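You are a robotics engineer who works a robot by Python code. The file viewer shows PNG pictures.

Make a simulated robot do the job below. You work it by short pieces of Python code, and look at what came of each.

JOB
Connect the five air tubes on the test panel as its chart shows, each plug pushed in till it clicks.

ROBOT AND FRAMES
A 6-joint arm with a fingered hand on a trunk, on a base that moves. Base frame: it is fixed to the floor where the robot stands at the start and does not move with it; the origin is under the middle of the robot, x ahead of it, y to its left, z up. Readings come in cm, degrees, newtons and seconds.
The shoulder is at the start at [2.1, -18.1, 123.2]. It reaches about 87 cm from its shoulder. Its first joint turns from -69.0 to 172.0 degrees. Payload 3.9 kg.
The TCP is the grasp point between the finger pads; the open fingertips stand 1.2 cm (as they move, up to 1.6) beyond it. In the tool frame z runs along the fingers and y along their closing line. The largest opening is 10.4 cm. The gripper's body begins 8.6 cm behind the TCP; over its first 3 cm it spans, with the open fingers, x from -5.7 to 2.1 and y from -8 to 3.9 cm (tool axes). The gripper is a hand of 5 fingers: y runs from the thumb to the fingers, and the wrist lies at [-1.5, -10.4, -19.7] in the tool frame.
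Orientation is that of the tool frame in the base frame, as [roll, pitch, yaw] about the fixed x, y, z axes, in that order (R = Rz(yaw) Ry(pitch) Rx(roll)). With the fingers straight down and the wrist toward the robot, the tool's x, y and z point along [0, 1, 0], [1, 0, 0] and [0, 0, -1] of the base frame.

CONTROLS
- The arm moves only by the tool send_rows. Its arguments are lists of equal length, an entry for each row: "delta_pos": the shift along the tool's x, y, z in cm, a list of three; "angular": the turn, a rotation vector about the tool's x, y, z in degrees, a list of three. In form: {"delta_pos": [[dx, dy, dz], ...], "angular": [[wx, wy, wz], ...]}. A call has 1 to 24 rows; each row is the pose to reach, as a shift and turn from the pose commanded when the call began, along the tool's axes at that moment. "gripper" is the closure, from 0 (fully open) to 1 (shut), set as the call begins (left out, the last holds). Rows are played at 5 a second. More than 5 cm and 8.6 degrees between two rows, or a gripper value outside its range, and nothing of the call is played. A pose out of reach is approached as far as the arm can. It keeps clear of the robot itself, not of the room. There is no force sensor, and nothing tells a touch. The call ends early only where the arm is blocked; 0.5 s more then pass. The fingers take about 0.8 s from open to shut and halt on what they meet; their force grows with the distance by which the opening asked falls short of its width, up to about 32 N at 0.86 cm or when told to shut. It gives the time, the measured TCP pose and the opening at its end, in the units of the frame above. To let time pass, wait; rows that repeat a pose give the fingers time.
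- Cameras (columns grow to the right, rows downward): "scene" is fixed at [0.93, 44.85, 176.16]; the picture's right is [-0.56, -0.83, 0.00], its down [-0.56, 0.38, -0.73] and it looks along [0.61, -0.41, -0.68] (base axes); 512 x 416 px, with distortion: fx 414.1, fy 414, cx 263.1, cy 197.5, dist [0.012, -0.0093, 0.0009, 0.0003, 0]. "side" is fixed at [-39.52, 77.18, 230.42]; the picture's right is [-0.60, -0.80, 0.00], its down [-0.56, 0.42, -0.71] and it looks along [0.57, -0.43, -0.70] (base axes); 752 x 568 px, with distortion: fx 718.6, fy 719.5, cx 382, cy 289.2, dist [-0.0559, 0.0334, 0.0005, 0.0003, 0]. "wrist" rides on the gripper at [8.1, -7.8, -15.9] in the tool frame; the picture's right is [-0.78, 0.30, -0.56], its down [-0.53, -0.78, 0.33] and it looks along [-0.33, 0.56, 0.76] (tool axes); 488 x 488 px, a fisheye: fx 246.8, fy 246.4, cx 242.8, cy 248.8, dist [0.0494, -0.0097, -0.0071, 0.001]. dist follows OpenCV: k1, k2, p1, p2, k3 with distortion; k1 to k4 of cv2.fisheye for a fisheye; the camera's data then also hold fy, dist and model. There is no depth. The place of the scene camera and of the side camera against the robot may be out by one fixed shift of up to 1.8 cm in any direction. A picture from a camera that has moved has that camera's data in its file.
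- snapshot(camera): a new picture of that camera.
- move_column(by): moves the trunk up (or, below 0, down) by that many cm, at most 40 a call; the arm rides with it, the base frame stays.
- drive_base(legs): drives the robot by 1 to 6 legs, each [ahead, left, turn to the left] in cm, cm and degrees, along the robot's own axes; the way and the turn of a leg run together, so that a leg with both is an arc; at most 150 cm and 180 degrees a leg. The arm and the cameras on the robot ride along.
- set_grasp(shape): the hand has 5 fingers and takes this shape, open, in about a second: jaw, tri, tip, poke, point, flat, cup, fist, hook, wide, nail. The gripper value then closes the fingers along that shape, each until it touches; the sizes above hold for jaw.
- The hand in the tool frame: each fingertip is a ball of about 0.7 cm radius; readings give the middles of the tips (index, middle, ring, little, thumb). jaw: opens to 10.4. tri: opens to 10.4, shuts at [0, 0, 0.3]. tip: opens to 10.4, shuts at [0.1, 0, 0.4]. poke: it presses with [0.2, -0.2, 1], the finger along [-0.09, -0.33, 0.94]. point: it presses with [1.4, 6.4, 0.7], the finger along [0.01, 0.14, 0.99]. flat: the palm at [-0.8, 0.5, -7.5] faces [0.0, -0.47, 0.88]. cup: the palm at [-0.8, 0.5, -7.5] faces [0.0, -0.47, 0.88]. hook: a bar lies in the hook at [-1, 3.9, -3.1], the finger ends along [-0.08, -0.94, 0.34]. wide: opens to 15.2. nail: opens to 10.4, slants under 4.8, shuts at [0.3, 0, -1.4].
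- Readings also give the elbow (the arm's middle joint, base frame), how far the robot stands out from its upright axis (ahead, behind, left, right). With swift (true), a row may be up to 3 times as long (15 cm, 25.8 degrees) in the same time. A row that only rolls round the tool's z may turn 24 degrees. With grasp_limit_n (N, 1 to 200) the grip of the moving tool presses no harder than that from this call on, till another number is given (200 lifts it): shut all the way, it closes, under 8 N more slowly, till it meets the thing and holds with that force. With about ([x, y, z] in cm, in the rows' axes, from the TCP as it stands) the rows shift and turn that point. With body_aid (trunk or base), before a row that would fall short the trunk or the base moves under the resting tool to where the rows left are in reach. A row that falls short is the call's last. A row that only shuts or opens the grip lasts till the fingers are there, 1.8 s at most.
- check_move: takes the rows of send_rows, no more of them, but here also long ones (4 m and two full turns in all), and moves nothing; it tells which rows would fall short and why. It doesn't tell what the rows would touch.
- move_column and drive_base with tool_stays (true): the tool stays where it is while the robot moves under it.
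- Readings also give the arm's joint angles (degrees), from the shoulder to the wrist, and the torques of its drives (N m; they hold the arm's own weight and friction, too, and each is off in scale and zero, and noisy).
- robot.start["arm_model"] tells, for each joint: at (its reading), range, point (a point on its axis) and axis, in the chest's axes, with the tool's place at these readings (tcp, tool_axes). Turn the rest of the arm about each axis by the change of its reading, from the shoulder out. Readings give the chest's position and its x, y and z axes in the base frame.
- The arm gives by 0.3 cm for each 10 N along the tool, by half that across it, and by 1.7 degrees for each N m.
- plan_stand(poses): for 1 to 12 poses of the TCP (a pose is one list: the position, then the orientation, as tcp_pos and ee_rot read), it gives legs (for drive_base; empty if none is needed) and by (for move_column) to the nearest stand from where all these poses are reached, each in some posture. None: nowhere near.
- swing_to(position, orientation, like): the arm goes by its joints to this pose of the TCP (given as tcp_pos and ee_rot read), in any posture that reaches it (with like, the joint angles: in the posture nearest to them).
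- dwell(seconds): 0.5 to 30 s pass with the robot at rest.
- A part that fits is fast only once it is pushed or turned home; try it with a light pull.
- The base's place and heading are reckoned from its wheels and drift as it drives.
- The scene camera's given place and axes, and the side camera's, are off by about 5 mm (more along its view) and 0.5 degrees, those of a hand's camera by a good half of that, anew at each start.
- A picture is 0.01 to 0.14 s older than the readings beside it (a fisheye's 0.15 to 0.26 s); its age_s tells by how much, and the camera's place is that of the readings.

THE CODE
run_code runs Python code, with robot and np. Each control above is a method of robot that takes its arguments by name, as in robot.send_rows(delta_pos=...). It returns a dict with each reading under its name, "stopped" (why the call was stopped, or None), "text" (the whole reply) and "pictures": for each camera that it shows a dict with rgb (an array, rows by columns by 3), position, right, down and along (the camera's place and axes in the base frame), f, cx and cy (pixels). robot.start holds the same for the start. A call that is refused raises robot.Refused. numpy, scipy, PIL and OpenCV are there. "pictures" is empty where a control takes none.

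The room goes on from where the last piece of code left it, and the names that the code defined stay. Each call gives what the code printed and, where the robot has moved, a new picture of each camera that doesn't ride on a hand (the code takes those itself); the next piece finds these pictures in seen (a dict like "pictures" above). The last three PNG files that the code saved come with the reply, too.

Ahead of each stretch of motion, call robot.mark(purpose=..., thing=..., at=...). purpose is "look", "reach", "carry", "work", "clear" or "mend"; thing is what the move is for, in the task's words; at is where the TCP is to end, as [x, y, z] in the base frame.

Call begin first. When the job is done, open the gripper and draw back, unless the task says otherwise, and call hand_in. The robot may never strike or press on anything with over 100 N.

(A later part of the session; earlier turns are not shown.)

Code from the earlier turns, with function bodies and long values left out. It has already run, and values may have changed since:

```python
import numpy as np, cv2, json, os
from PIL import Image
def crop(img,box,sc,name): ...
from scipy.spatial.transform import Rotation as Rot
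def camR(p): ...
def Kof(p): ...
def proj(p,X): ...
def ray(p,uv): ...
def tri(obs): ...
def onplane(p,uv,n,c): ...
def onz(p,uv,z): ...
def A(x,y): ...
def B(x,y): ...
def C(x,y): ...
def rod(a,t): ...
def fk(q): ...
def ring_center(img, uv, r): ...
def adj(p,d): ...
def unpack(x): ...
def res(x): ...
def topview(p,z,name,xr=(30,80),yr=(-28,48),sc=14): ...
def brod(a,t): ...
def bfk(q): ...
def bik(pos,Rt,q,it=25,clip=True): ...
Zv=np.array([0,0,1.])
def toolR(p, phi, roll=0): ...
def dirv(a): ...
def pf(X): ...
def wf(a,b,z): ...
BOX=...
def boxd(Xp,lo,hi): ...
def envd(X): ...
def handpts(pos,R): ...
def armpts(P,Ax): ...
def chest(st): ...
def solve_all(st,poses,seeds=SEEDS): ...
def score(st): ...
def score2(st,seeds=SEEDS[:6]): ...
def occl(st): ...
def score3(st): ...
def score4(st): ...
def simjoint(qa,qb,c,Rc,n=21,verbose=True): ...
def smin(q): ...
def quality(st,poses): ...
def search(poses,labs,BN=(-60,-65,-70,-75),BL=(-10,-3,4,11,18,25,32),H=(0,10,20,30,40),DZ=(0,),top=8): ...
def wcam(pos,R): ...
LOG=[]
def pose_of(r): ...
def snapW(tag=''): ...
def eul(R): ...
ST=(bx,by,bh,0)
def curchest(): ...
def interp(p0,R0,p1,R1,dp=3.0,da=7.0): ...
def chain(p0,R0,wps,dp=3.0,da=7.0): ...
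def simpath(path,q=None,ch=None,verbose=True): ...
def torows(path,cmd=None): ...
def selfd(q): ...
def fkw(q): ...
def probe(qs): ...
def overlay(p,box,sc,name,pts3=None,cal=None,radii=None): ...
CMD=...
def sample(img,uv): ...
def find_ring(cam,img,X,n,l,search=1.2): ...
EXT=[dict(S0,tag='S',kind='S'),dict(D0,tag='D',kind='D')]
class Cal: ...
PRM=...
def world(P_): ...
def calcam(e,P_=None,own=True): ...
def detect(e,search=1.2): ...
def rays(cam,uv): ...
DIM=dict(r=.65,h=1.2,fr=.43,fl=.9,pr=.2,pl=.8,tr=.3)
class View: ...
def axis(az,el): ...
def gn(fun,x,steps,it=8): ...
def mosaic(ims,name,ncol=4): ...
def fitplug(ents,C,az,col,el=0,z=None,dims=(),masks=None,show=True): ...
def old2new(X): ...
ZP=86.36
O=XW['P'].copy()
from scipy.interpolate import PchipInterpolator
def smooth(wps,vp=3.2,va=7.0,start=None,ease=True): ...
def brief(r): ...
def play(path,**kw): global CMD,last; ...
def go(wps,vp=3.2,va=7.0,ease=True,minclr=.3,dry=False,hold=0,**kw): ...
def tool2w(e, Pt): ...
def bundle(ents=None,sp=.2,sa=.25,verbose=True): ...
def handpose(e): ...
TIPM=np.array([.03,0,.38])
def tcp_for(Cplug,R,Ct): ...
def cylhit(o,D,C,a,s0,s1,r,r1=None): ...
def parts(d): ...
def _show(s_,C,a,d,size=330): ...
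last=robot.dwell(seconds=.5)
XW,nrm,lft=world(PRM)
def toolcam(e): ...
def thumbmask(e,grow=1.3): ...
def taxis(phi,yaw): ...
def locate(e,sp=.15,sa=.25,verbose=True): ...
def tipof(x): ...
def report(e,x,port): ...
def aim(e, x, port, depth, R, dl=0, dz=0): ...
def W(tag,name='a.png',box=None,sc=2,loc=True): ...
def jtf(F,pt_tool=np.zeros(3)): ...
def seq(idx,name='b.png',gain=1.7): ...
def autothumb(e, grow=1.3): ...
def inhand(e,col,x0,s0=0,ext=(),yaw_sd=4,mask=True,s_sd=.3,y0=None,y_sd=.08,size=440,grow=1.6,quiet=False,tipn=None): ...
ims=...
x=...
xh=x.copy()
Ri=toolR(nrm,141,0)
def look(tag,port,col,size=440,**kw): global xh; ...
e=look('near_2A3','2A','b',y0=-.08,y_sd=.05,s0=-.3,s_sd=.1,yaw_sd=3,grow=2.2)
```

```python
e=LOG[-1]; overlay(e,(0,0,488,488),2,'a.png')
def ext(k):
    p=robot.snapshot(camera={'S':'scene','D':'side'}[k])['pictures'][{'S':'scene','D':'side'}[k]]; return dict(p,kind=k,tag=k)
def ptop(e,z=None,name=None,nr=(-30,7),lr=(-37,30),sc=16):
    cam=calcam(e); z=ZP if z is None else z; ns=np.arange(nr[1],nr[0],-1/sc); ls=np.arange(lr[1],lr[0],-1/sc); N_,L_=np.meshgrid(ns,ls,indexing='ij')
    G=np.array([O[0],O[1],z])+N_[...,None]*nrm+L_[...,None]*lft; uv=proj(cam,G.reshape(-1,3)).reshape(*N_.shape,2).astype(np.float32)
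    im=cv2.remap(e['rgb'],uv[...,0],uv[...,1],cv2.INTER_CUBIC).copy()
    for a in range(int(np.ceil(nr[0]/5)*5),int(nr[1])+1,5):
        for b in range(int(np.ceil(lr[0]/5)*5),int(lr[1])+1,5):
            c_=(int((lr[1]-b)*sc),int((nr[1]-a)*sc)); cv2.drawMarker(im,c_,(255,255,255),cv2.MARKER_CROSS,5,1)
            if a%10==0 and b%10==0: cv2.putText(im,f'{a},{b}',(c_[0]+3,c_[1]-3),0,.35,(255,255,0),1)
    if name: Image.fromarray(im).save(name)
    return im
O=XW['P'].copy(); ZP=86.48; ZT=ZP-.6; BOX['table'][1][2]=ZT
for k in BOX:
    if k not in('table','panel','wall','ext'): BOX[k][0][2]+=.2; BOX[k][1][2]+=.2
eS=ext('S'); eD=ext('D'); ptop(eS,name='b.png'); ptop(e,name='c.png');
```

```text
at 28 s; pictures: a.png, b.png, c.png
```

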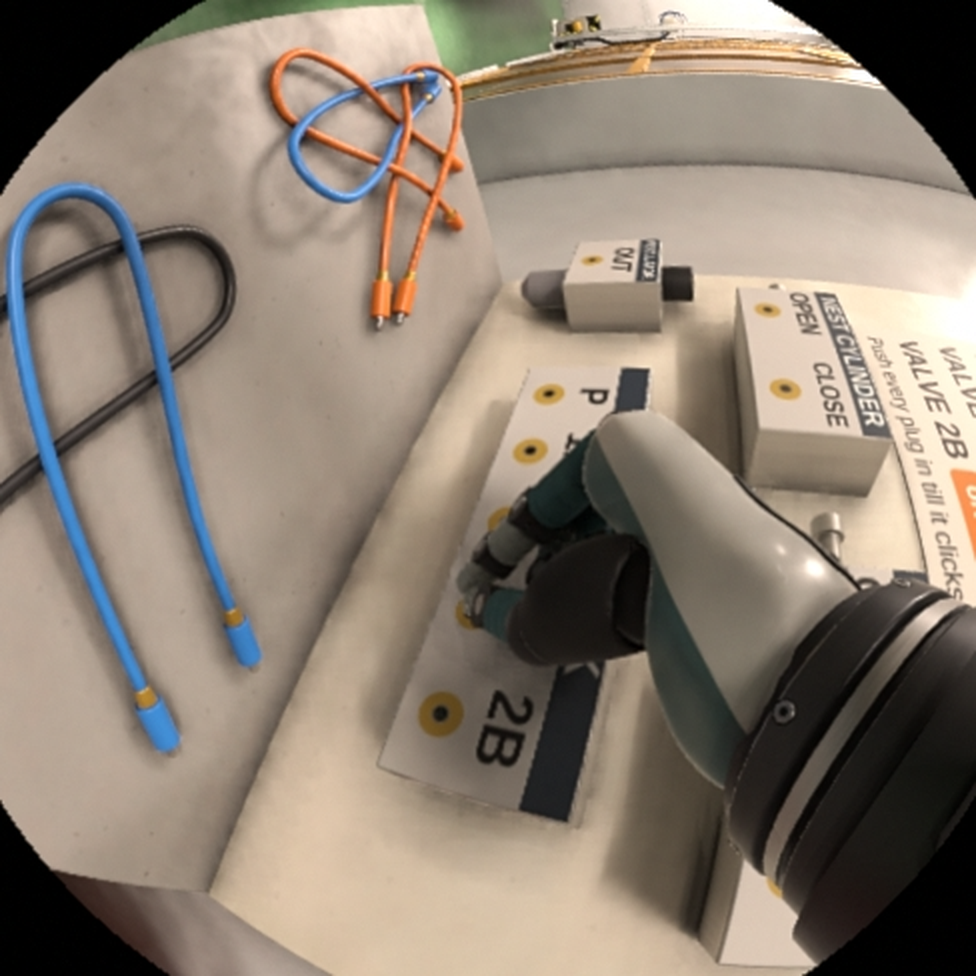

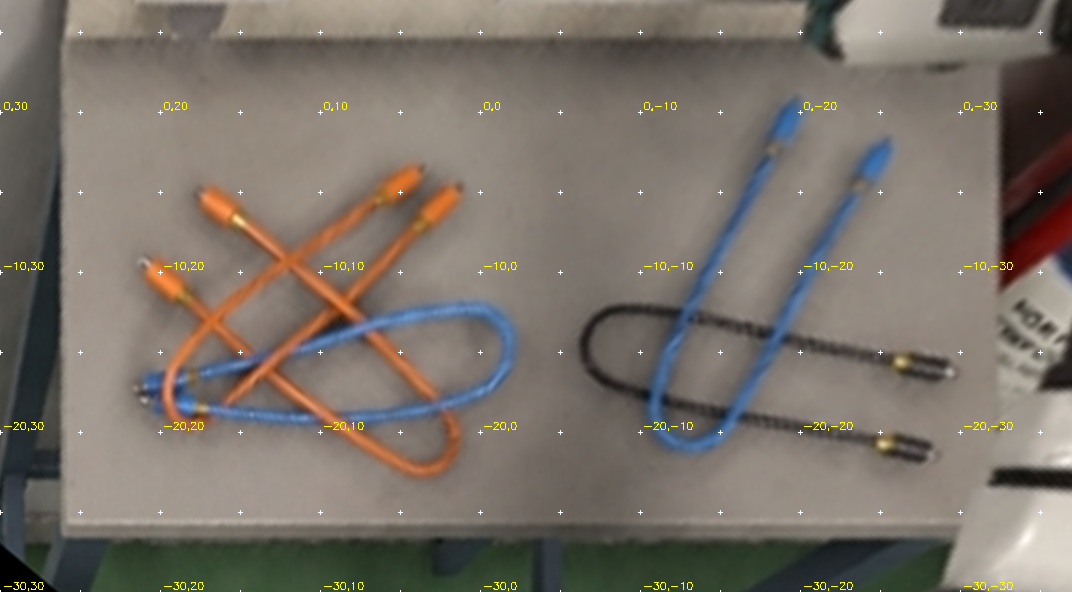

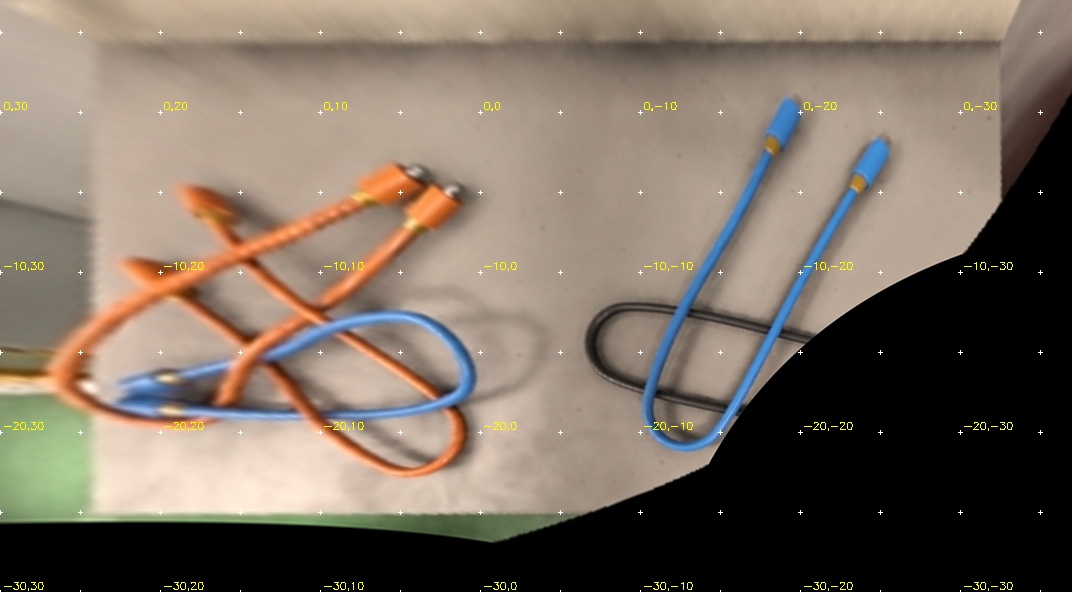

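```python
AZ=np.degrees(np.arctan2(nrm[1],nrm[0]))
bundle(verbose=False); XW,nrm,lft=world(PRM); O=XW['P'].copy(); print(PRM['pan'])
ims=[];PL={}
for k,(a_,b_,an) in dict(b1=(-.6,-19.1,-25),b2=(-3.2,-24.6,-29)).items():
    x,sd,im=fitplug([LOG[-1],eS,eD],wf(a_,b_,ZP),AZ+an,'b',z=None); PL[k]=x; print(k,x,pf(x[:3])); ims+=im
mosaic(ims,'a.png',3)
for k,x in PL.items():
    for phi in (30,35,38,42):
        R=toolR(dirv(x[3]),phi); T=x[:3]-.4*dirv(x[3])+[0,0,.2]-R@TIPM; hp,hr=handpts(T[None],R[None]); d=envd(hp[0])-hr; sc,q=quality(ST,[(T,R)])
        print(k,phi,d.min().round(1),d.argmin(),sc,q[0],selfd(q))
for k in ('2A','RC'):
    for phi in (30,38):
        for ro in (-20,0,20,40,60):
            R=toolR(nrm,phi,ro); T=XW[k]-1.8*nrm; hp,hr=handpts(T[None],R[None]); d=envd(hp[0])-hr; sc,q=quality(ST,[(T,R)]); print(k,phi,ro,d.min().round(1),d.argmin(),sc,q[0],selfd(q))
```

```text
[65.77 14.87 97.42  5.83 -0.07 -0.03]
b1 [ 66.75  -4.03  86.66 -21.    -0.8 ] [ -0.9  -19.    86.66]
b2 [ 64.75  -9.66  86.81 -25.94  -1.62] [ -3.46 -24.4   86.81]
b1 30 0.8 0 [-50.] [ 52.42  14.45   0.    35.38 -34.55 -82.25 131.56] [15.27]
b1 35 0.8 0 [-50.] [ 66.26  14.31   0.     3.58 -46.56 -67.34 149.04] [16.04]
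b1 38 0.8 0 [6.75] [ 60.69  14.05   0.    13.17 -46.43 -69.53 148.77] [16.03]
b1 42 1.1 0 [11.63] [ 55.82  13.82   0.    20.52 -47.74 -70.11 150.55] [16.09]
b2 30 0.7 0 [-50.] [ 73.55  19.06   0.     1.   -44.5  -64.71 148.32] [16.02]
b2 35 1.4 0 [8.34] [ 59.09  18.62   0.    16.74 -40.77 -73.13 144.55] [15.87]
b2 38 1.9 9 [12.12] [ 55.27  18.46   0.    22.51 -41.44 -73.76 145.91] [15.93]
b2 42 1.4 9 [15.32] [ 51.61  18.22   0.    27.23 -43.2  -73.42 148.78] [16.03]
2A 30 -20 0.7 0 [31.58] [ 46.14  12.06   0.    54.91 -51.38 -77.35 104.44] [13.48]
2A 30 0 2.1 12 [29.91] [ 48.13  16.59   0.    61.61 -28.   -84.25 101.65] [13.26]
2A 30 20 0.9 0 [25.19] [ 49.62  23.38   0.    64.83  -3.66 -89.81 104.04] [13.45]
2A 30 40 0.7 0 [24.05] [ 50.42  31.08   0.    63.75  21.41 -90.95 108.49] [13.79]
2A 30 60 1.0 0 [20.13] [ 51.97  37.56   0.    56.43  45.01 -88.07 109.67] [13.87]
2A 38 -20 2.5 14 [33.45] [ 40.67  12.95   0.    61.19 -51.81 -72.24 109.34] [13.85]
2A 38 0 2.5 14 [35.41] [ 42.48  17.13   0.    68.08 -28.51 -79.59 107.3 ] [13.7]
2A 38 20 2.5 14 [29.45] [ 43.56  23.83   0.    72.08  -4.35 -85.55 110.92] [13.97]
2A 38 40 2.5 14 [28.37] [ 43.49  31.82   0.    72.54  20.87 -86.63 117.28] [14.41]
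2A 38 60 2.5 14 [26.3] [ 43.2   39.04   0.    68.21  45.59 -82.8  121.11] [14.66]
RC 30 -20 2.1 12 [25.99] [ 56.63  22.06   0.    60.66 -41.49 -82.5   87.29] [12.04]
RC 30 0 2.1 14 [23.93] [ 62.49  26.21   0.    59.97 -21.63 -91.07  88.33] [12.14]
RC 30 20 2.1 14 [18.33] [ 68.06  31.6    0.    55.77  -1.46 -96.67  92.31] [12.48]
RC 30 40 2.1 14 [16.26] [ 74.27  36.96   0.    46.4   17.52 -98.08  95.92] [12.79]
RC 30 60 2.1 14 [-50.] [ 88.6   40.36   0.    20.99  28.57 -92.68  92.51] [12.5]
RC 38 -20 2.5 14 [34.32] [ 50.61  23.83   0.    68.3  -38.79 -78.59  91.79] [12.44]
RC 38 0 2.5 14 [26.91] [ 55.74  27.92   0.    68.88 -18.9  -88.09  94.06] [12.63]
RC 38 20 2.5 14 [20.45] [ 60.03  33.55   0.    66.79   1.92 -94.55  99.95] [13.12]
RC 38 40 2.5 14 [18.21] [ 63.58  39.55   0.    61.53  23.03 -96.79 106.56] [13.64]
RC 38 60 2.5 14 [15.45] [ 67.69  44.46   0.    51.63  42.16 -95.74 110.35] [13.92]
at 28 s; pictures: a.png
```

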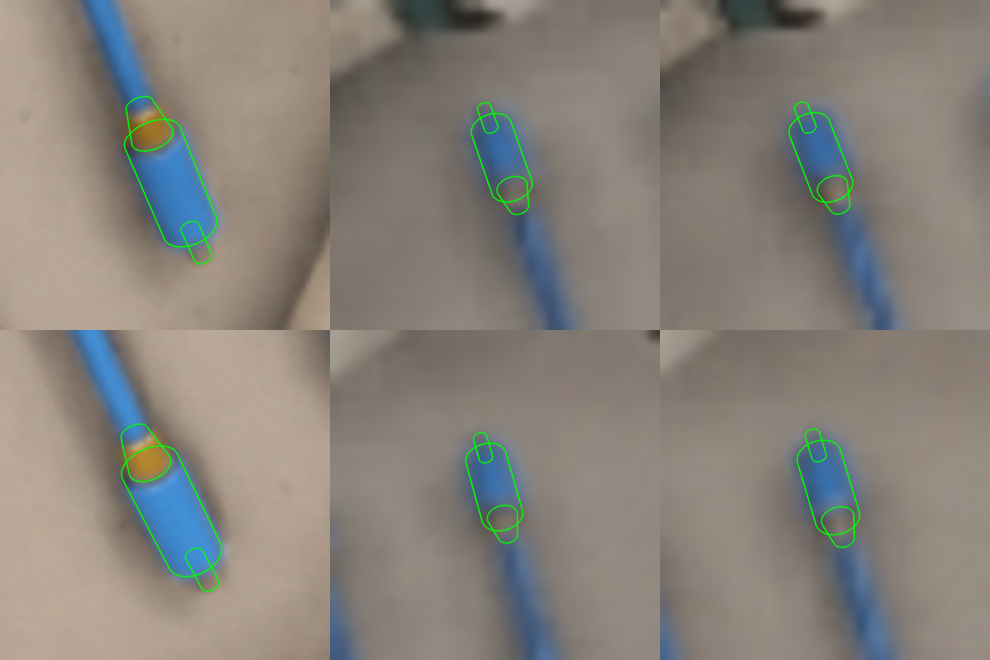

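```python
def fkw(q):
    c,Rc=curchest(); p,R,P,Ax=bfk(np.atleast_2d(np.array(q,float))); return p@Rc.T+c,Rc@R
def ikw(p,R,q0):
    c,Rc=curchest(); q,e_,P,Ax=bik(((p-c)@Rc)[None],(Rc.T@R)[None],np.array(q0,float)[None],it=30); assert e_[0]<.1,('ik',e_); return q[0]
def jway(qs,n=6):
    qs=np.array(qs,float); d=np.r_[0,np.cumsum(np.abs(np.diff(qs,axis=0)).max(1))]; f=PchipInterpolator(d,qs,axis=0)
    p,R=fkw(f(np.linspace(0,d[-1],n*(len(qs)-1)+1)[1:-1])); return list(zip(p,R))
def graspT(x,phi,s=.4,dz=.22,el=0):
    a=axis(x[3],el); R=toolR(a,phi); return x[:3]-s*a+dz*Zv-R@TIPM,R
xb=PL['b2'].copy(); xb[2]=86.6
Tg,Rg=graspT(xb,39); Tpre=Tg+[0,0,3.2]-1.5*axis(xb[3],0)
qc=np.array(last['joint angles']); qpre=ikw(Tpre,Rg,[55,18,0,30,-41,-73,146]); print(qpre)
q1=ikw(CMD[0]-7*nrm+[0,0,-.5],toolR(dirv(AZ-12),141,0),qc); print(q1)
Rm=toolR(dirv(95),0)@Rot.from_euler('x',22,degrees=True).as_matrix()
for X_ in ([54,-2,98],[56,0,97],[52,-4,96]):
  for tx in (0,15,30):
    Rm=toolR(dirv(100),0)@Rot.from_euler('x',tx,degrees=True).as_matrix()
    try: qm=ikw(np.array(X_,float),Rm,[20,25,0,90,10,-70,0]); print(X_,tx,qm,selfd(qm))
    except AssertionError as ex: print(X_,tx,'no')
```

```text
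[ 48.53  18.18   0.    40.56 -39.16 -83.1  140.07]
[ 21.14  55.29   0.    94.08  74.28 -62.49 -74.76]
[54, -2, 98] 0 [ 23.22  49.4    0.   100.63  41.52 -82.34  17.12] [5.8]
[54, -2, 98] 15 [  39.97   38.53    0.     85.38   33.86 -102.14    5.64] [5.38]
[54, -2, 98] 30 [  55.19   30.59    0.     63.     20.99 -111.39   -4.8 ] [4.9]
[56, 0, 97] 0 [ 29.2   41.     0.    95.19  34.36 -84.69  12.12] [5.56]
[56, 0, 97] 15 [  44.27   33.05    0.     78.88   27.48 -100.46    2.55] [5.33]
[56, 0, 97] 30 [  59.87   26.79    0.     53.87   16.05 -106.6    -6.41] [4.94]
[52, -4, 96] 0 [ 12.1   58.78   0.   104.18  47.5  -72.63  22.86] [6.14]
[52, -4, 96] 15 [ 31.78  44.56   0.    90.4   40.7  -98.11   9.16] [5.46]
[52, -4, 96] 30 [  47.8    34.72    0.     70.08   27.21 -111.33   -2.46] [5.02]
at 28 s; pictures: none, as the robot has not moved
```

```python
def showpath(path,step=2):
    rows,q=simpath(path)
    for i in range(0,len(path),step): print(i,pf(path[i][0]),np.round(rows[i,:6]),'arm %.1f hand %.1f self %.1f'%(rows[i,7],rows[i,8],selfd(np.r_[rows[i,:2],0,rows[i,2:6]])[0]),'tool z',path[i][1][:,2])
wp=jway([qc,q1,[12,50,0,104,45,-56,-5],[24,28,0,86,-8,-76,80],qpre])+[(Tpre,Rg)]
path=smooth(wp,vp=3.6,va=7.8); print(len(path)); showpath(path)
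```

```text
33
q_end [ 49.  18.  41. -39. -83. 140.] err 0.00 armclr 6.6 handclr 2.2 smin 5.6 maxstep 12 margin 32
0 [ -2.7  -15.    98.26] [  47.   43.   64.   71.  -79. -102.] arm 9.5 hand 2.4 self 10.0 tool z [ 0.64  0.04 -0.77]
2 [ -7.37 -15.58  98.1 ] [ 27.  53.  88.  74. -66. -83.] arm 15.5 hand 6.6 self 8.9 tool z [ 0.65 -0.06 -0.76]
4 [-10.21 -12.9   96.73] [ 18.  55.  97.  73. -61. -63.] arm 17.8 hand 8.3 self 7.8 tool z [ 0.55 -0.06 -0.83]
6 [-11.37 -11.76  95.58] [ 15.  54. 101.  66. -58. -45.] arm 18.9 hand 8.9 self 7.0 tool z [ 0.45 -0.05 -0.89]
8 [-11.71 -11.66  95.06] [ 13.  52. 103.  57. -56. -26.] arm 19.9 hand 9.2 self 6.2 tool z [ 0.38 -0.05 -0.92]
10 [-11.46 -12.01  95.1 ] [ 12.  50. 104.  47. -56.  -8.] arm 19.5 hand 9.2 self 5.5 tool z [ 0.33 -0.03 -0.94]
12 [-10.98 -12.61  94.99] [ 12.  48. 103.  38. -57.   8.] arm 18.5 hand 8.2 self 5.4 tool z [ 0.29  0.02 -0.96]
14 [-10.5  -13.5   94.25] [ 14.  44. 101.  28. -60.  23.] arm 17.2 hand 7.3 self 6.2 tool z [ 0.26  0.06 -0.96]
16 [-10.08 -14.47  93.23] [ 16.  40.  99.  19. -64.  37.] arm 15.7 hand 6.7 self 7.3 tool z [ 0.24  0.1  -0.97]
18 [ -9.7  -15.38  92.22] [ 18.  36.  96.  11. -68.  50.] arm 14.3 hand 6.5 self 8.4 tool z [ 0.25  0.13 -0.96]
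20 [ -9.28 -16.23  91.4 ] [ 20.  32.  92.   3. -72.  62.] arm 13.1 hand 6.6 self 9.7 tool z [ 0.28  0.15 -0.95]
22 [ -8.69 -17.15  91.01] [ 23.  29.  88.  -5. -75.  75.] arm 12.0 hand 6.5 self 10.9 tool z [ 0.34  0.15 -0.93]
24 [ -7.85 -18.38  90.9 ] [ 26.  26.  82. -13. -77.  89.] arm 11.0 hand 6.4 self 12.2 tool z [ 0.43  0.12 -0.9 ]
26 [ -6.93 -19.93  90.58] [ 31.  24.  74. -20. -79. 102.] arm 9.9 hand 6.1 self 13.3 tool z [ 0.5   0.05 -0.87]
28 [ -6.11 -21.51  90.17] [ 37.  21.  63. -28. -81. 116.] arm 9.1 hand 4.5 self 14.3 tool z [ 0.54 -0.05 -0.84]
30 [ -5.51 -22.79  90.11] [ 44.  19.  49. -35. -83. 132.] arm 8.1 hand 2.9 self 15.3 tool z [ 0.57 -0.2  -0.8 ]
32 [ -5.3  -23.27  90.3 ] [ 49.  18.  41. -39. -83. 140.] arm 6.6 hand 2.2 self 15.7 tool z [ 0.57 -0.28 -0.78]
at 28 s; pictures: none, as the robot has not moved
```

```python
robot.mark(purpose='mend',thing='plug of the blue air tube that slipped',at=Tg.tolist())
play(path+[path[-1]]*2,gripper=.68,grasp_limit_n=12)
e=W('pre_b2','a.png')
```

```text
t 33.3 stop None tcp [58.89 -3.12 90.94] err(n,l,z) [ 0.06 -0.15 -0.07] rot err [-0.07 -0.05 -0.09] gap 3.4 tips [0.05, 2.4, 0.41] [-0.01, -2.45, 0.24]
   q [22.9, 28.8, 0.0, 88.2, -6.0, -75.6, 75.4] tq [12.16, 8.2, 0.84, 6.46, -1.36, 0.56, 0.12]
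t 35.8 stop None tcp [62.87 -8.66 90.28] err(n,l,z) [ 0.07  0.05 -0.02] rot err [0.02 0.21 0.08] gap 3.4 tips [0.05, 2.4, 0.41] [-0.01, -2.45, 0.24]
   q [48.2, 18.0, 0.0, 41.6, -39.2, -83.8, 139.6] tq [16.98, 5.13, 1.01, 6.99, -1.37, -0.03, 0.03]
locate ['2A', '2B'] res px 0.0 corr [-0.1   0.   -0.06  0.02  0.06 -0.04] hand-cmd(n,l,z) [-0.05  0.08 -0.08] [0.04 0.28 0.04]
at 36 s; pictures: scene, side, a.png
```

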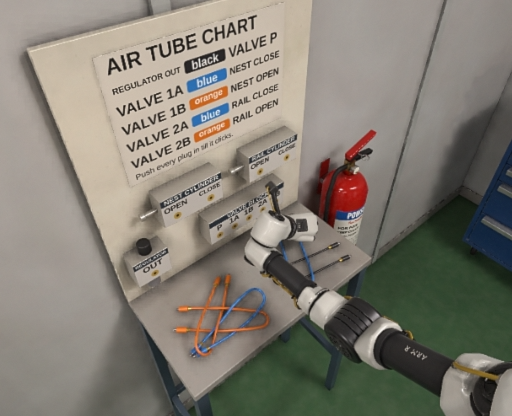

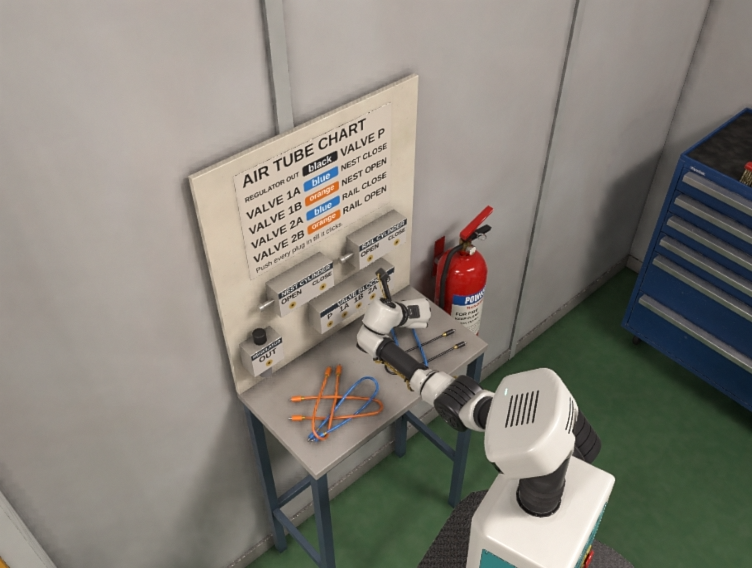

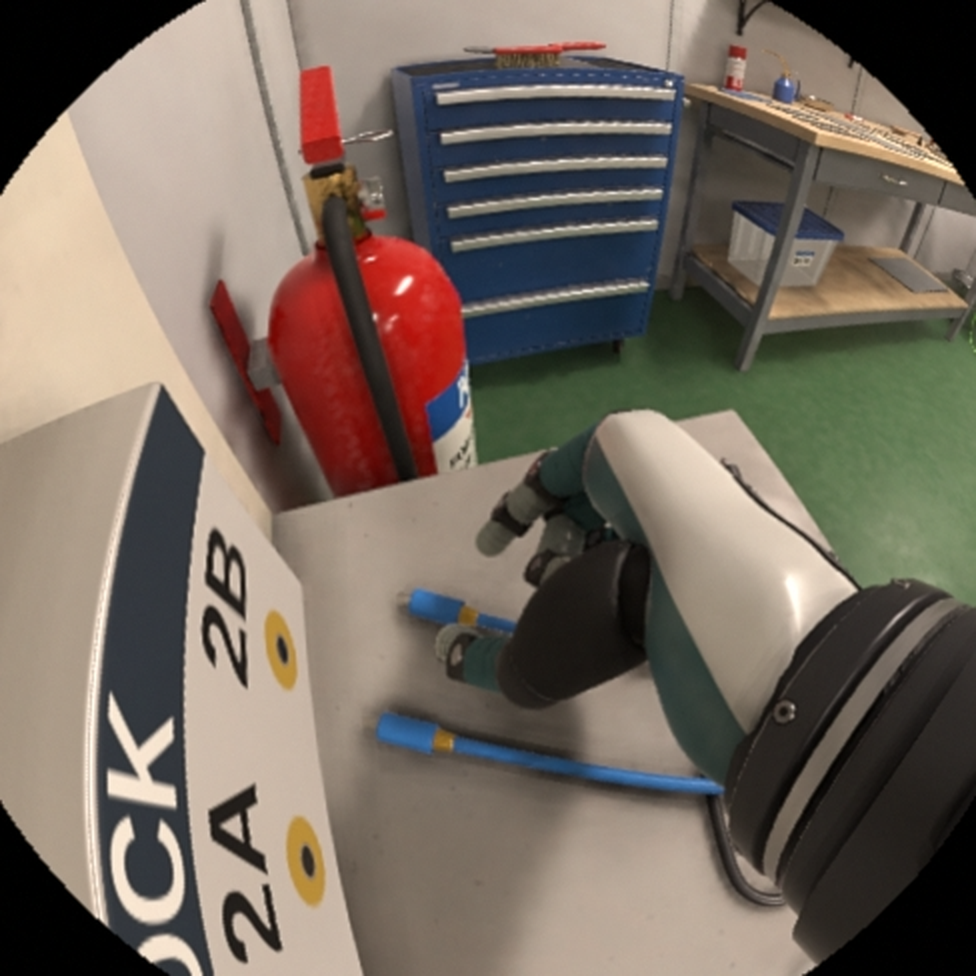

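```python
ims=[]
for k in ('b2','b1'):
    x,sd,im=fitplug([LOG[-2],LOG[-1]],PL[k][:3],PL[k][3],'b'); PL[k]=x; print(k,x,pf(x[:3])); ims+=im
mosaic(ims,'a.png',4)
def portview(e,k,size=400,w=1.3):
    g=np.linspace(-w,w,size); G=XW[k]+g[None,:,None]*(-lft)+g[:,None,None]*(-Zv); uv=proj(calcam(e),G.reshape(-1,3)).reshape(size,size,2).astype(np.float32)
    im=cv2.remap(e['rgb'],uv[...,0],uv[...,1],cv2.INTER_CUBIC).copy()
    for r_ in (.2,.4,.95): 
        for t in np.arange(0,6.28,.2): cv2.circle(im,(int(size/2+r_/w*size/2*np.cos(t)),int(size/2+r_/w*size/2*np.sin(t))),1,(0,255,0),-1)
    return im
mosaic([portview(LOG[-1],'2A'),portview(LOG[-1],'2B'),portview(LOG[-2],'2B'),portview(LOG[7],'1A'),portview(LOG[4],'1A'),portview(LOG[4],'NO')],'b.png',3)
overlay(LOG[-1],(125,395,185,465),12,'c.png');
```

```text
b2 [ 64.84  -9.68  86.72 -26.07  -1.21] [ -3.37 -24.43  86.72]
b1 [ 66.71  -4.06  86.72 -20.99  -0.81] [ -0.94 -19.02  86.72]
at 36 s; pictures: a.png, b.png, c.png
```

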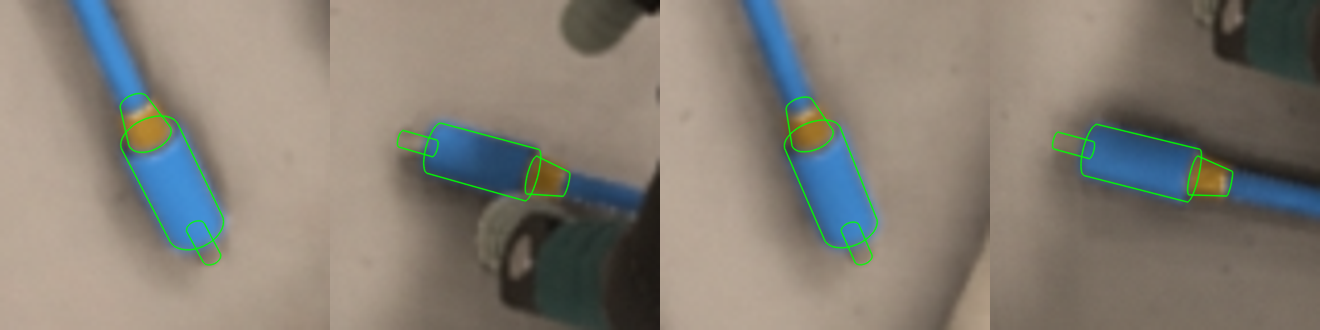

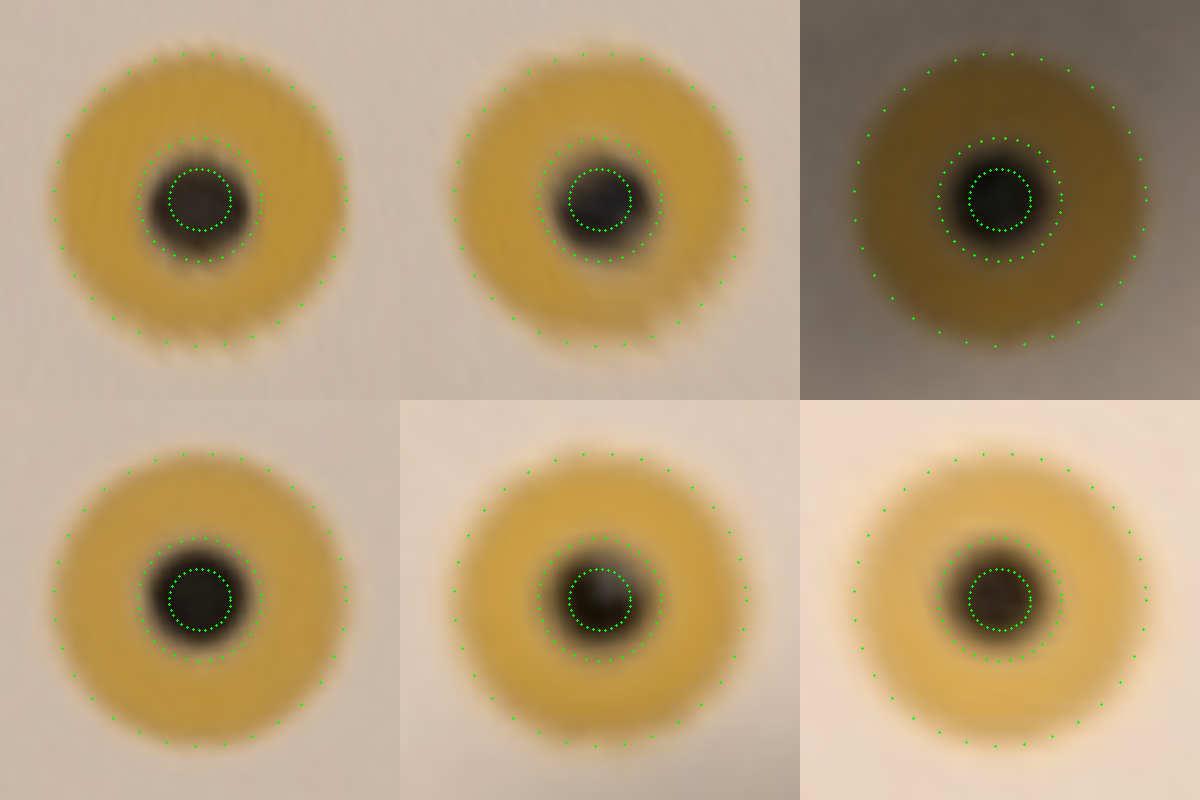

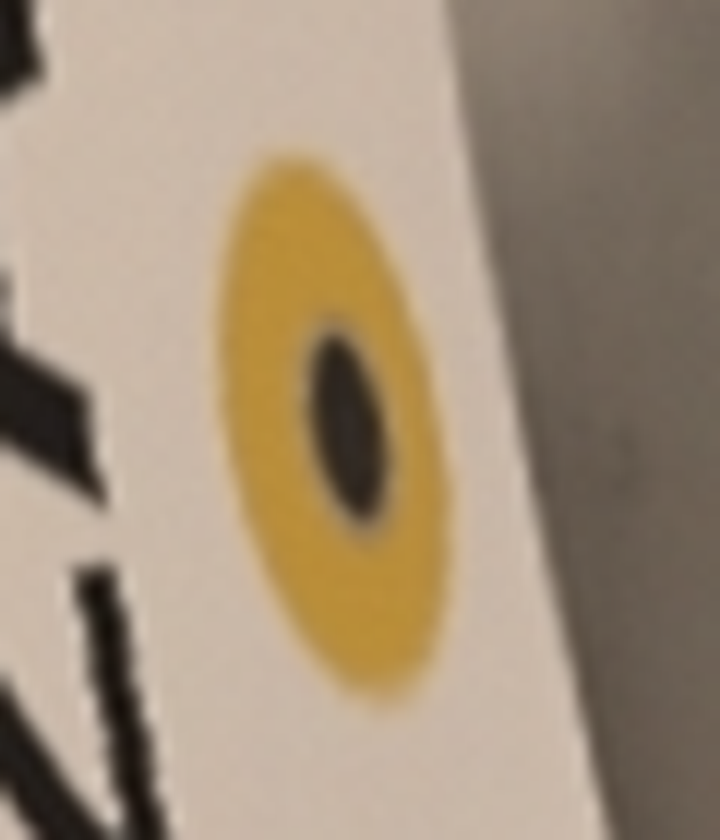

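```python
ZP=86.72; ZT=ZP-.6; BOX['table'][1][2]=ZT
def corr(e): return e['cmd'][0]-handpose(e)[0]
Tg,Rg=graspT(PL['b2'],39,s=.35,dz=.05); Tg=Tg+corr(e)
robot.mark(purpose='reach',thing='plug of the blue air tube',at=Tg.tolist())
go([(Tg+[0,0,1.0],Rg),(Tg,Rg)],vp=1.1,minclr=0)
play([CMD]*4,gripper=1.0,grasp_limit_n=12)
e=W('grasp_b2','a.png',(195,240,295,340),9); print(last['fingertips'])
```

```text
q_end [ 56.  18.  20. -43. -72. 148.] err 0.00 armclr 5.0 handclr 1.3 smin 2.7 maxstep 6 margin 18
rows 6 selfd 15.7
t 37.5 stop None tcp [64.31 -9.48 87.16] err(n,l,z) [-0.04  0.01  0.03] rot err [0.04 0.09 0.27] gap 3.38 tips [0.05, 2.4, 0.41] [-0.01, -2.45, 0.24]
   q [55.2, 17.9, 0.0, 22.4, -42.6, -73.6, 147.2] tq [17.07, 4.08, 0.86, 5.46, -0.91, -0.03, 0.07]
t 38.8 stop None tcp [64.31 -9.5  87.2 ] err(n,l,z) [-0.04 -0.01  0.07] rot err [-0.14  0.07  0.24] gap 0.29 tips [0.1, 0.88, 0.54] [0.14, -1.42, 0.27]
   q [55.3, 17.9, 0.0, 22.3, -42.6, -73.6, 147.2] tq [16.06, 3.48, 0.72, 5.65, -0.68, -0.06, -0.05]
locate ['2A', '2B'] res px 0.0 corr [ 0.04  0.02  0.02  0.02 -0.01 -0.04] hand-cmd(n,l,z) [-0.    0.01  0.09] [-0.12  0.05  0.2 ]
[[0.1, 0.88, 0.54], [-0.9, -0.35, -4.67], [-2.49, -0.67, -5.5], [-3.69, -0.91, -6.18], [0.14, -1.42, 0.27]]
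at 39 s; pictures: scene, side, a.png
```

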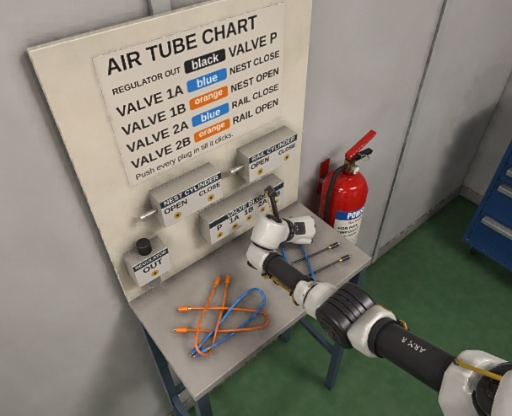

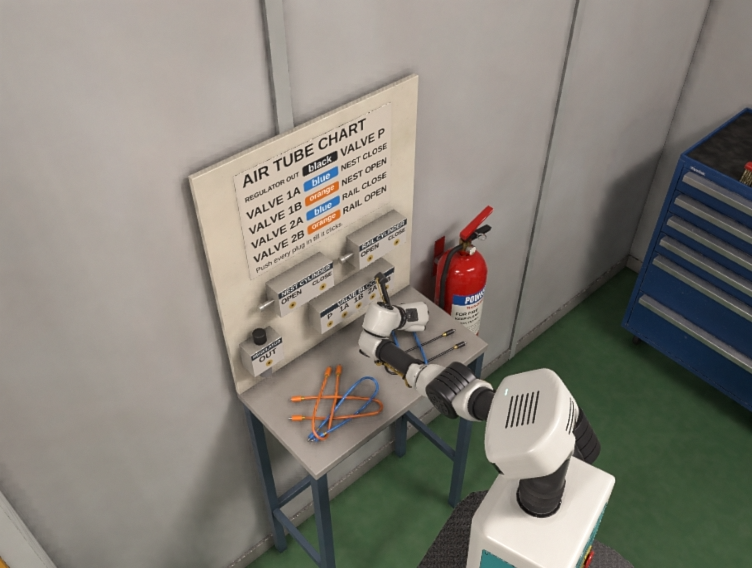

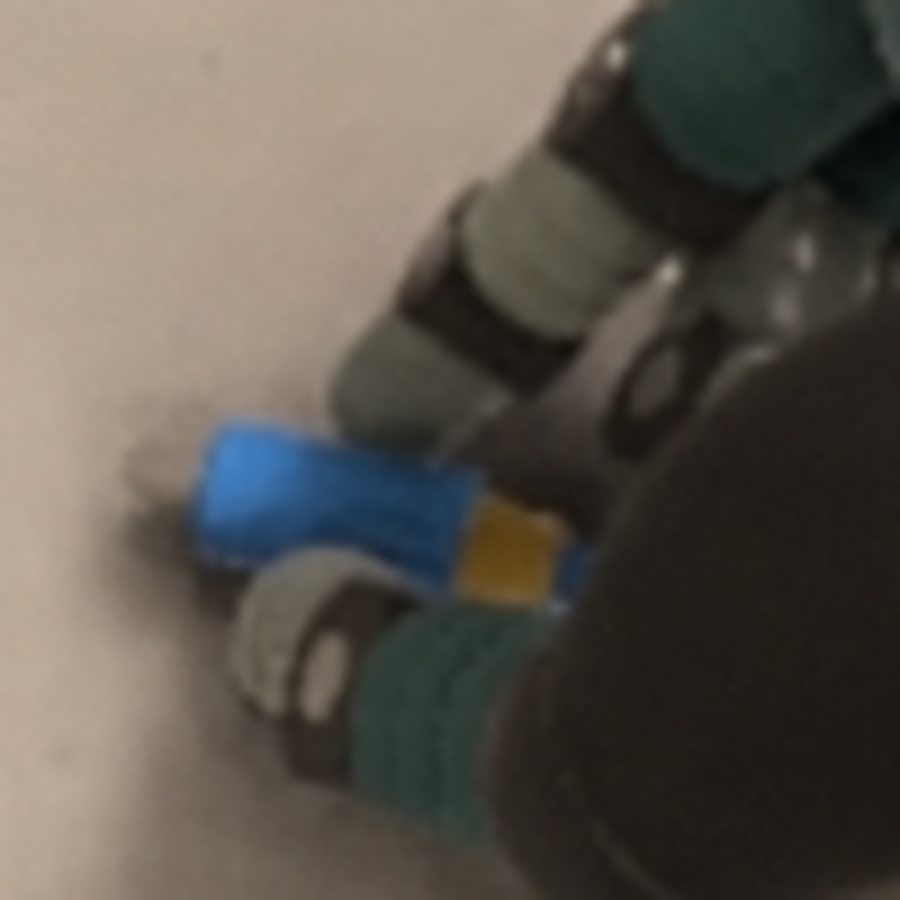

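```python
xh,im0=inhand(e,'b',[.25,-.25,.55,39,0],s0=.2,s_sd=1,yaw_sd=2,y_sd=.05,grow=1.2)
robot.mark(purpose='carry',thing='blue air tube plug to VALVE 2A',at=(XW['2A']-2*nrm).tolist())
Ri=toolR(nrm,36,0); Tp=XW['2A']-1.1*nrm-Ri@tipof(np.r_[xh[:3],36,0])
go([(CMD[0]+[0,0,2.5]-.5*nrm,CMD[1]),(Tp-1.2*nrm+[0,0,-1],Ri),(Tp,Ri)],vp=2.6,va=6,hold=2)
e=look('pre_2A_A','2A','b',s0=.2,s_sd=1,yaw_sd=2,y_sd=.05,grow=1.2); mosaic(im0+[overlay(e,(0,0,488,488),440/488,None)],'b.png',2)
```

```text
grasp_b2 C [ 0.36 -0.33  0.46] phi 36.4 yaw -1.7 s 0.23 off [ 0.06 -0.05 -0.08] tip [ 2.   -0.39  1.67] rms 1.56
q_end [ 41.  17.  72. -28. -84. 105.] err 0.00 armclr 5.1 handclr 1.5 smin 2.9 maxstep 11 margin 19
rows 12 selfd 13.5
t 41.3 stop None tcp [63.48  0.05 97.57] err(n,l,z) [-0.08  0.17 -0.03] rot err [-0.1   0.22  0.01] gap 0.53 tips [0.14, 0.84, 0.44] [0.03, -1.47, 0.34]
   q [40.4, 17.1, 0.0, 73.5, -27.9, -84.5, 104.9] tq [16.13, 5.42, 0.55, 7.14, -1.33, 0.43, 0.12]
locate ['P', '1A', '1B', '2A', '2B', 'RC', 'RO'] res px 0.29 corr [-0.05 -0.08 -0.01  0.1   0.06 -0.15] hand-cmd(n,l,z) [-0.18  0.12 -0.06] [-0.    0.28 -0.13]
pre_2A_A C [ 0.22 -0.34  0.69] phi 31.7 yaw -1.3 s 0.27 off [-0.09 -0.02  0.15] tip [ 1.96 -0.38  1.76] rms 1.46
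2A tip(n,l,z) [-1.26  0.17 -0.18] centre [-3.3   0.13 -0.32] axis yaw 1.1 pitch 4.1
at 41 s; pictures: scene, side, a.png, b.png
```

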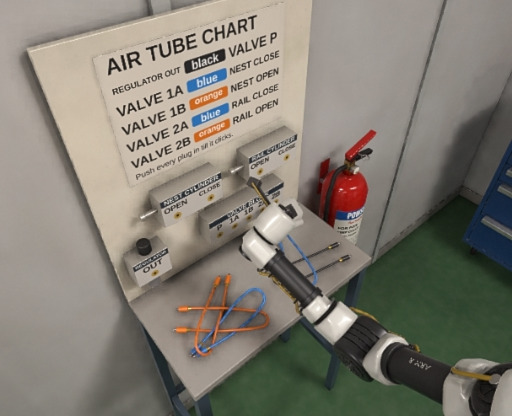

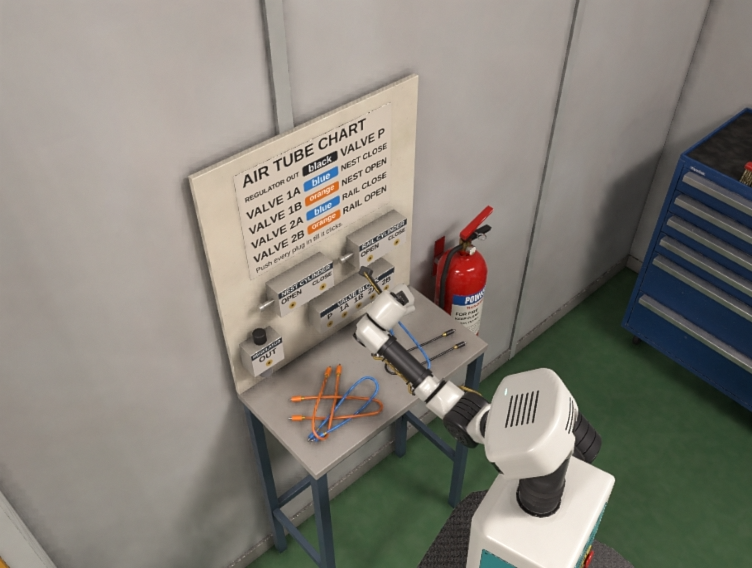

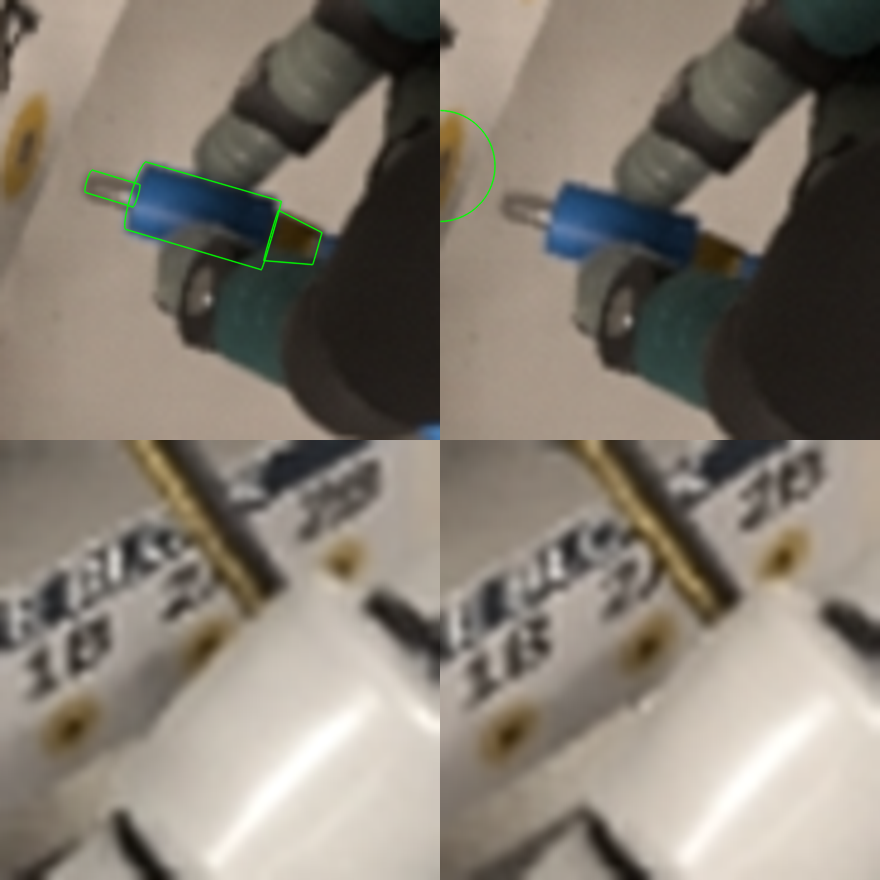

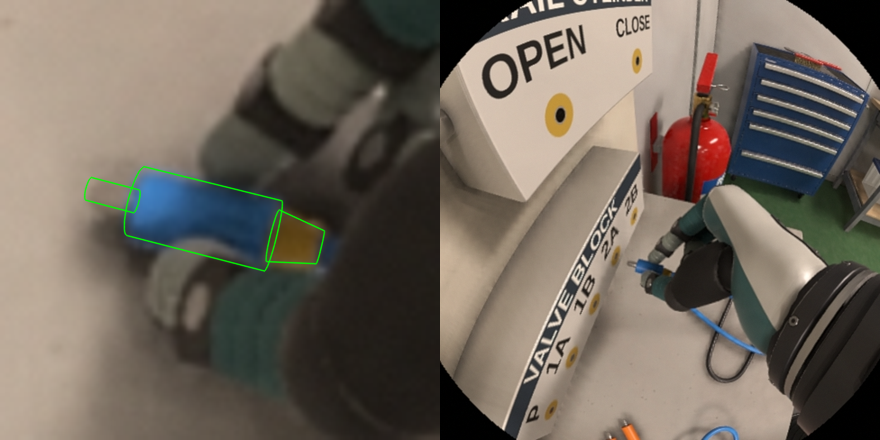

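```python
def colmask(e,col,grow=1.5):
    # fingers near the plug: everything inside the thumb outline that is not plug-coloured, grown a little
    return thumbmask(e,grow)
eg=LOG[-2]; ep=LOG[-3]; eb=LOG[-4]; print(eg['tag'],ep['tag'],eb['tag'])
def polymask(pts,grow=1.0):
    m=np.zeros((488*4,488*4),np.uint8); cv2.fillPoly(m,[((np.array(pts,float)+.5)*4).astype(np.int32)],1); k=int(grow*4)
    return cv2.dilate(m,cv2.getStructuringElement(cv2.MORPH_ELLIPSE,(2*k+1,2*k+1)))[2::4,2::4]>0
def c9(pts,o=(195,240),sc=9): return [(o[0]+(x+.5)/sc-.5,o[1]+(y+.5)/sc-.5) for x,y in pts]
mg=polymask(c9([(230,700),(235,620),(262,572),(310,547),(360,552),(420,595),(560,608),(590,560),(640,470),(800,470),(800,800),(230,800)]))
for nm,ents,x0 in (('b1',[eb,ep],PL['b1']),('b2',[eb,ep],PL['b2'])):
    x,sd,im=fitplug(ents,x0[:3],x0[3],'b',z=86.72,el=-1,dims=('r','h','fl','fr','fr2'),masks={'pre_b2':thumbmask(ep,1.5)}); print(nm,x)
x,sd,im=fitplug([eg],PL['b2'][:3],PL['b2'][3],'b',z=86.72,el=-1,dims=('r','h','fl','fr','fr2'),masks={'grasp_b2':mg}); print('grasp',x)
hp_,hR=handpose(eg); print(hR.T@(x[:3]-hp_),hR.T@axis(*x[3:5]))
im1=overlay(e,(195,255,275,335),11,'a.png'); mosaic(im,'b.png')
```

```text
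grasp_b2 pre_b2 near_2A3
b1 [ 66.7   -4.06  86.71 -21.02  -1.05   0.64   1.19   0.77   0.41   0.34]
b2 [ 64.84  -9.66  86.67 -25.75  -2.47   0.65   1.23   0.74   0.42   0.3 ]
grasp [ 65.02  -9.43  86.7  -24.69  -0.76   0.79   1.19   0.81   0.57   0.52]
[ 0.13 -0.34  0.77] [ 0.77 -0.02  0.64]
at 41 s; pictures: a.png, b.png
```

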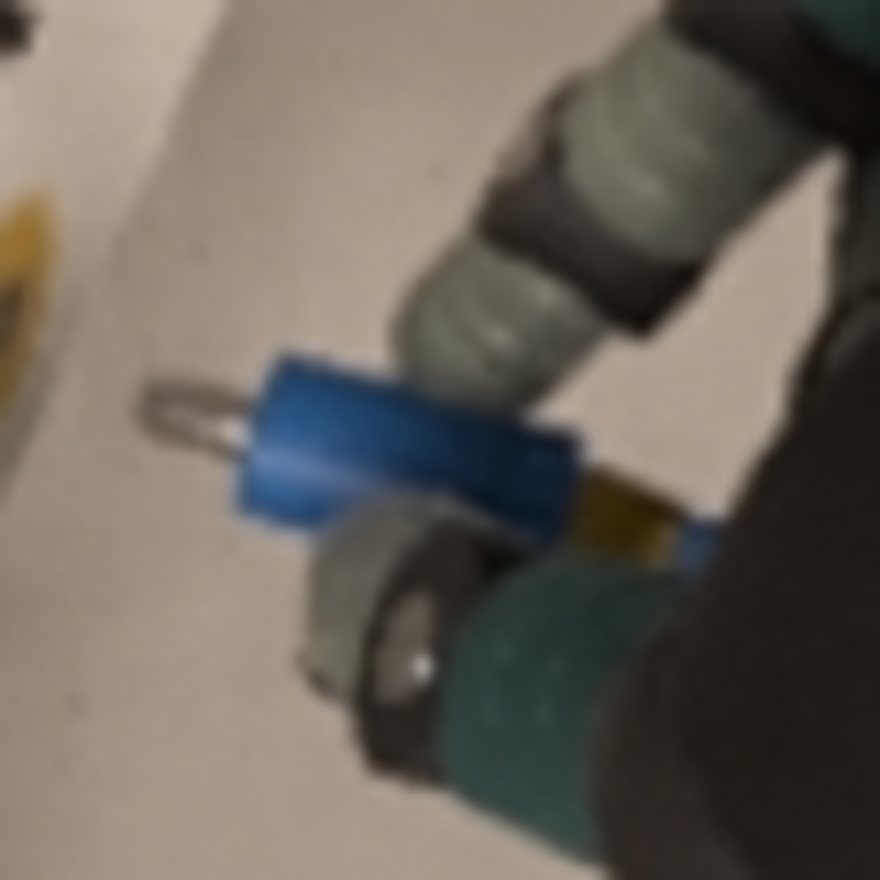

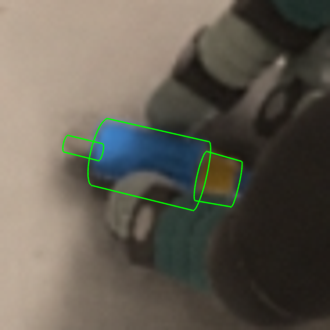

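```python
DIM.update(r=.63,h=1.2,fl=.77,fr=.42,fr2=.31,pl=.87)
mc=polymask(c9([(305,700),(308,570),(345,510),(400,492),(470,505),(515,545),(560,550),(660,570),(715,575),(725,520),(790,380),(880,380),(880,880),(305,880)],(195,255),11))
ims=[]
for ysd,yaw_sd in ((.05,2),(1,2),(.05,20),(1,20)):
    x,im=inhand(e,'b',xh,s0=.2,s_sd=1,yaw_sd=yaw_sd,y_sd=ysd,mask=mc); report(e,x,'2A'); ims+=im
for ysd,yaw_sd in ((1,20),):
    x,im=inhand(eg,'b',[.2,-.2,.7,39,0],s0=.2,s_sd=1,yaw_sd=yaw_sd,y_sd=ysd,mask=mg); ims+=im; hp_,hR=handpose(eg); print(hp_+hR@x[:3],hR@taxis(*x[3:]))
mosaic(ims,'a.png',3)
```

```text
pre_2A_A C [ 0.11 -0.3   0.77] phi 37.5 yaw 1.8 s 0.25 off [-0.18  0.    0.23] tip [ 1.75 -0.24  2.03] rms 1.06
2A tip(n,l,z) [-1.27  0.02 -0.52] centre [-3.34  0.09 -0.46] axis yaw -1.9 pitch -1.8
pre_2A_A C [ 0.11 -0.3   0.78] phi 37.6 yaw 1.7 s 0.26 off [-0.18  0.01  0.23] tip [ 1.75 -0.24  2.04] rms 1.05
2A tip(n,l,z) [-1.27  0.02 -0.53] centre [-3.34  0.09 -0.47] axis yaw -1.8 pitch -1.9
pre_2A_A C [ 0.12 -0.31  0.74] phi 38.9 yaw 2.5 s 0.25 off [-0.16 -0.01  0.2 ] tip [ 1.73 -0.22  2.04] rms 1.05
2A tip(n,l,z) [-1.29  0.01 -0.54] centre [-3.35  0.1  -0.43] axis yaw -2.7 pitch -3.1
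pre_2A_A C [ 0.12 -0.33  0.72] phi 40.1 yaw 3.1 s 0.24 off [-0.15 -0.02  0.18] tip [ 1.7  -0.21  2.05] rms 1.05
2A tip(n,l,z) [-1.3  -0.   -0.57] centre [-3.36  0.12 -0.41] axis yaw -3.3 pitch -4.3
grasp_b2 C [ 0.57 -0.67 -0.25] phi 49.9 yaw 3.5 s -0.23 off [ 0.6  -0.39 -0.48] tip [ 1.91 -0.54  1.33] rms 1.07
[64.9  -9.   87.77] [ 0.85 -0.48 -0.19]
at 41 s; pictures: a.png
```

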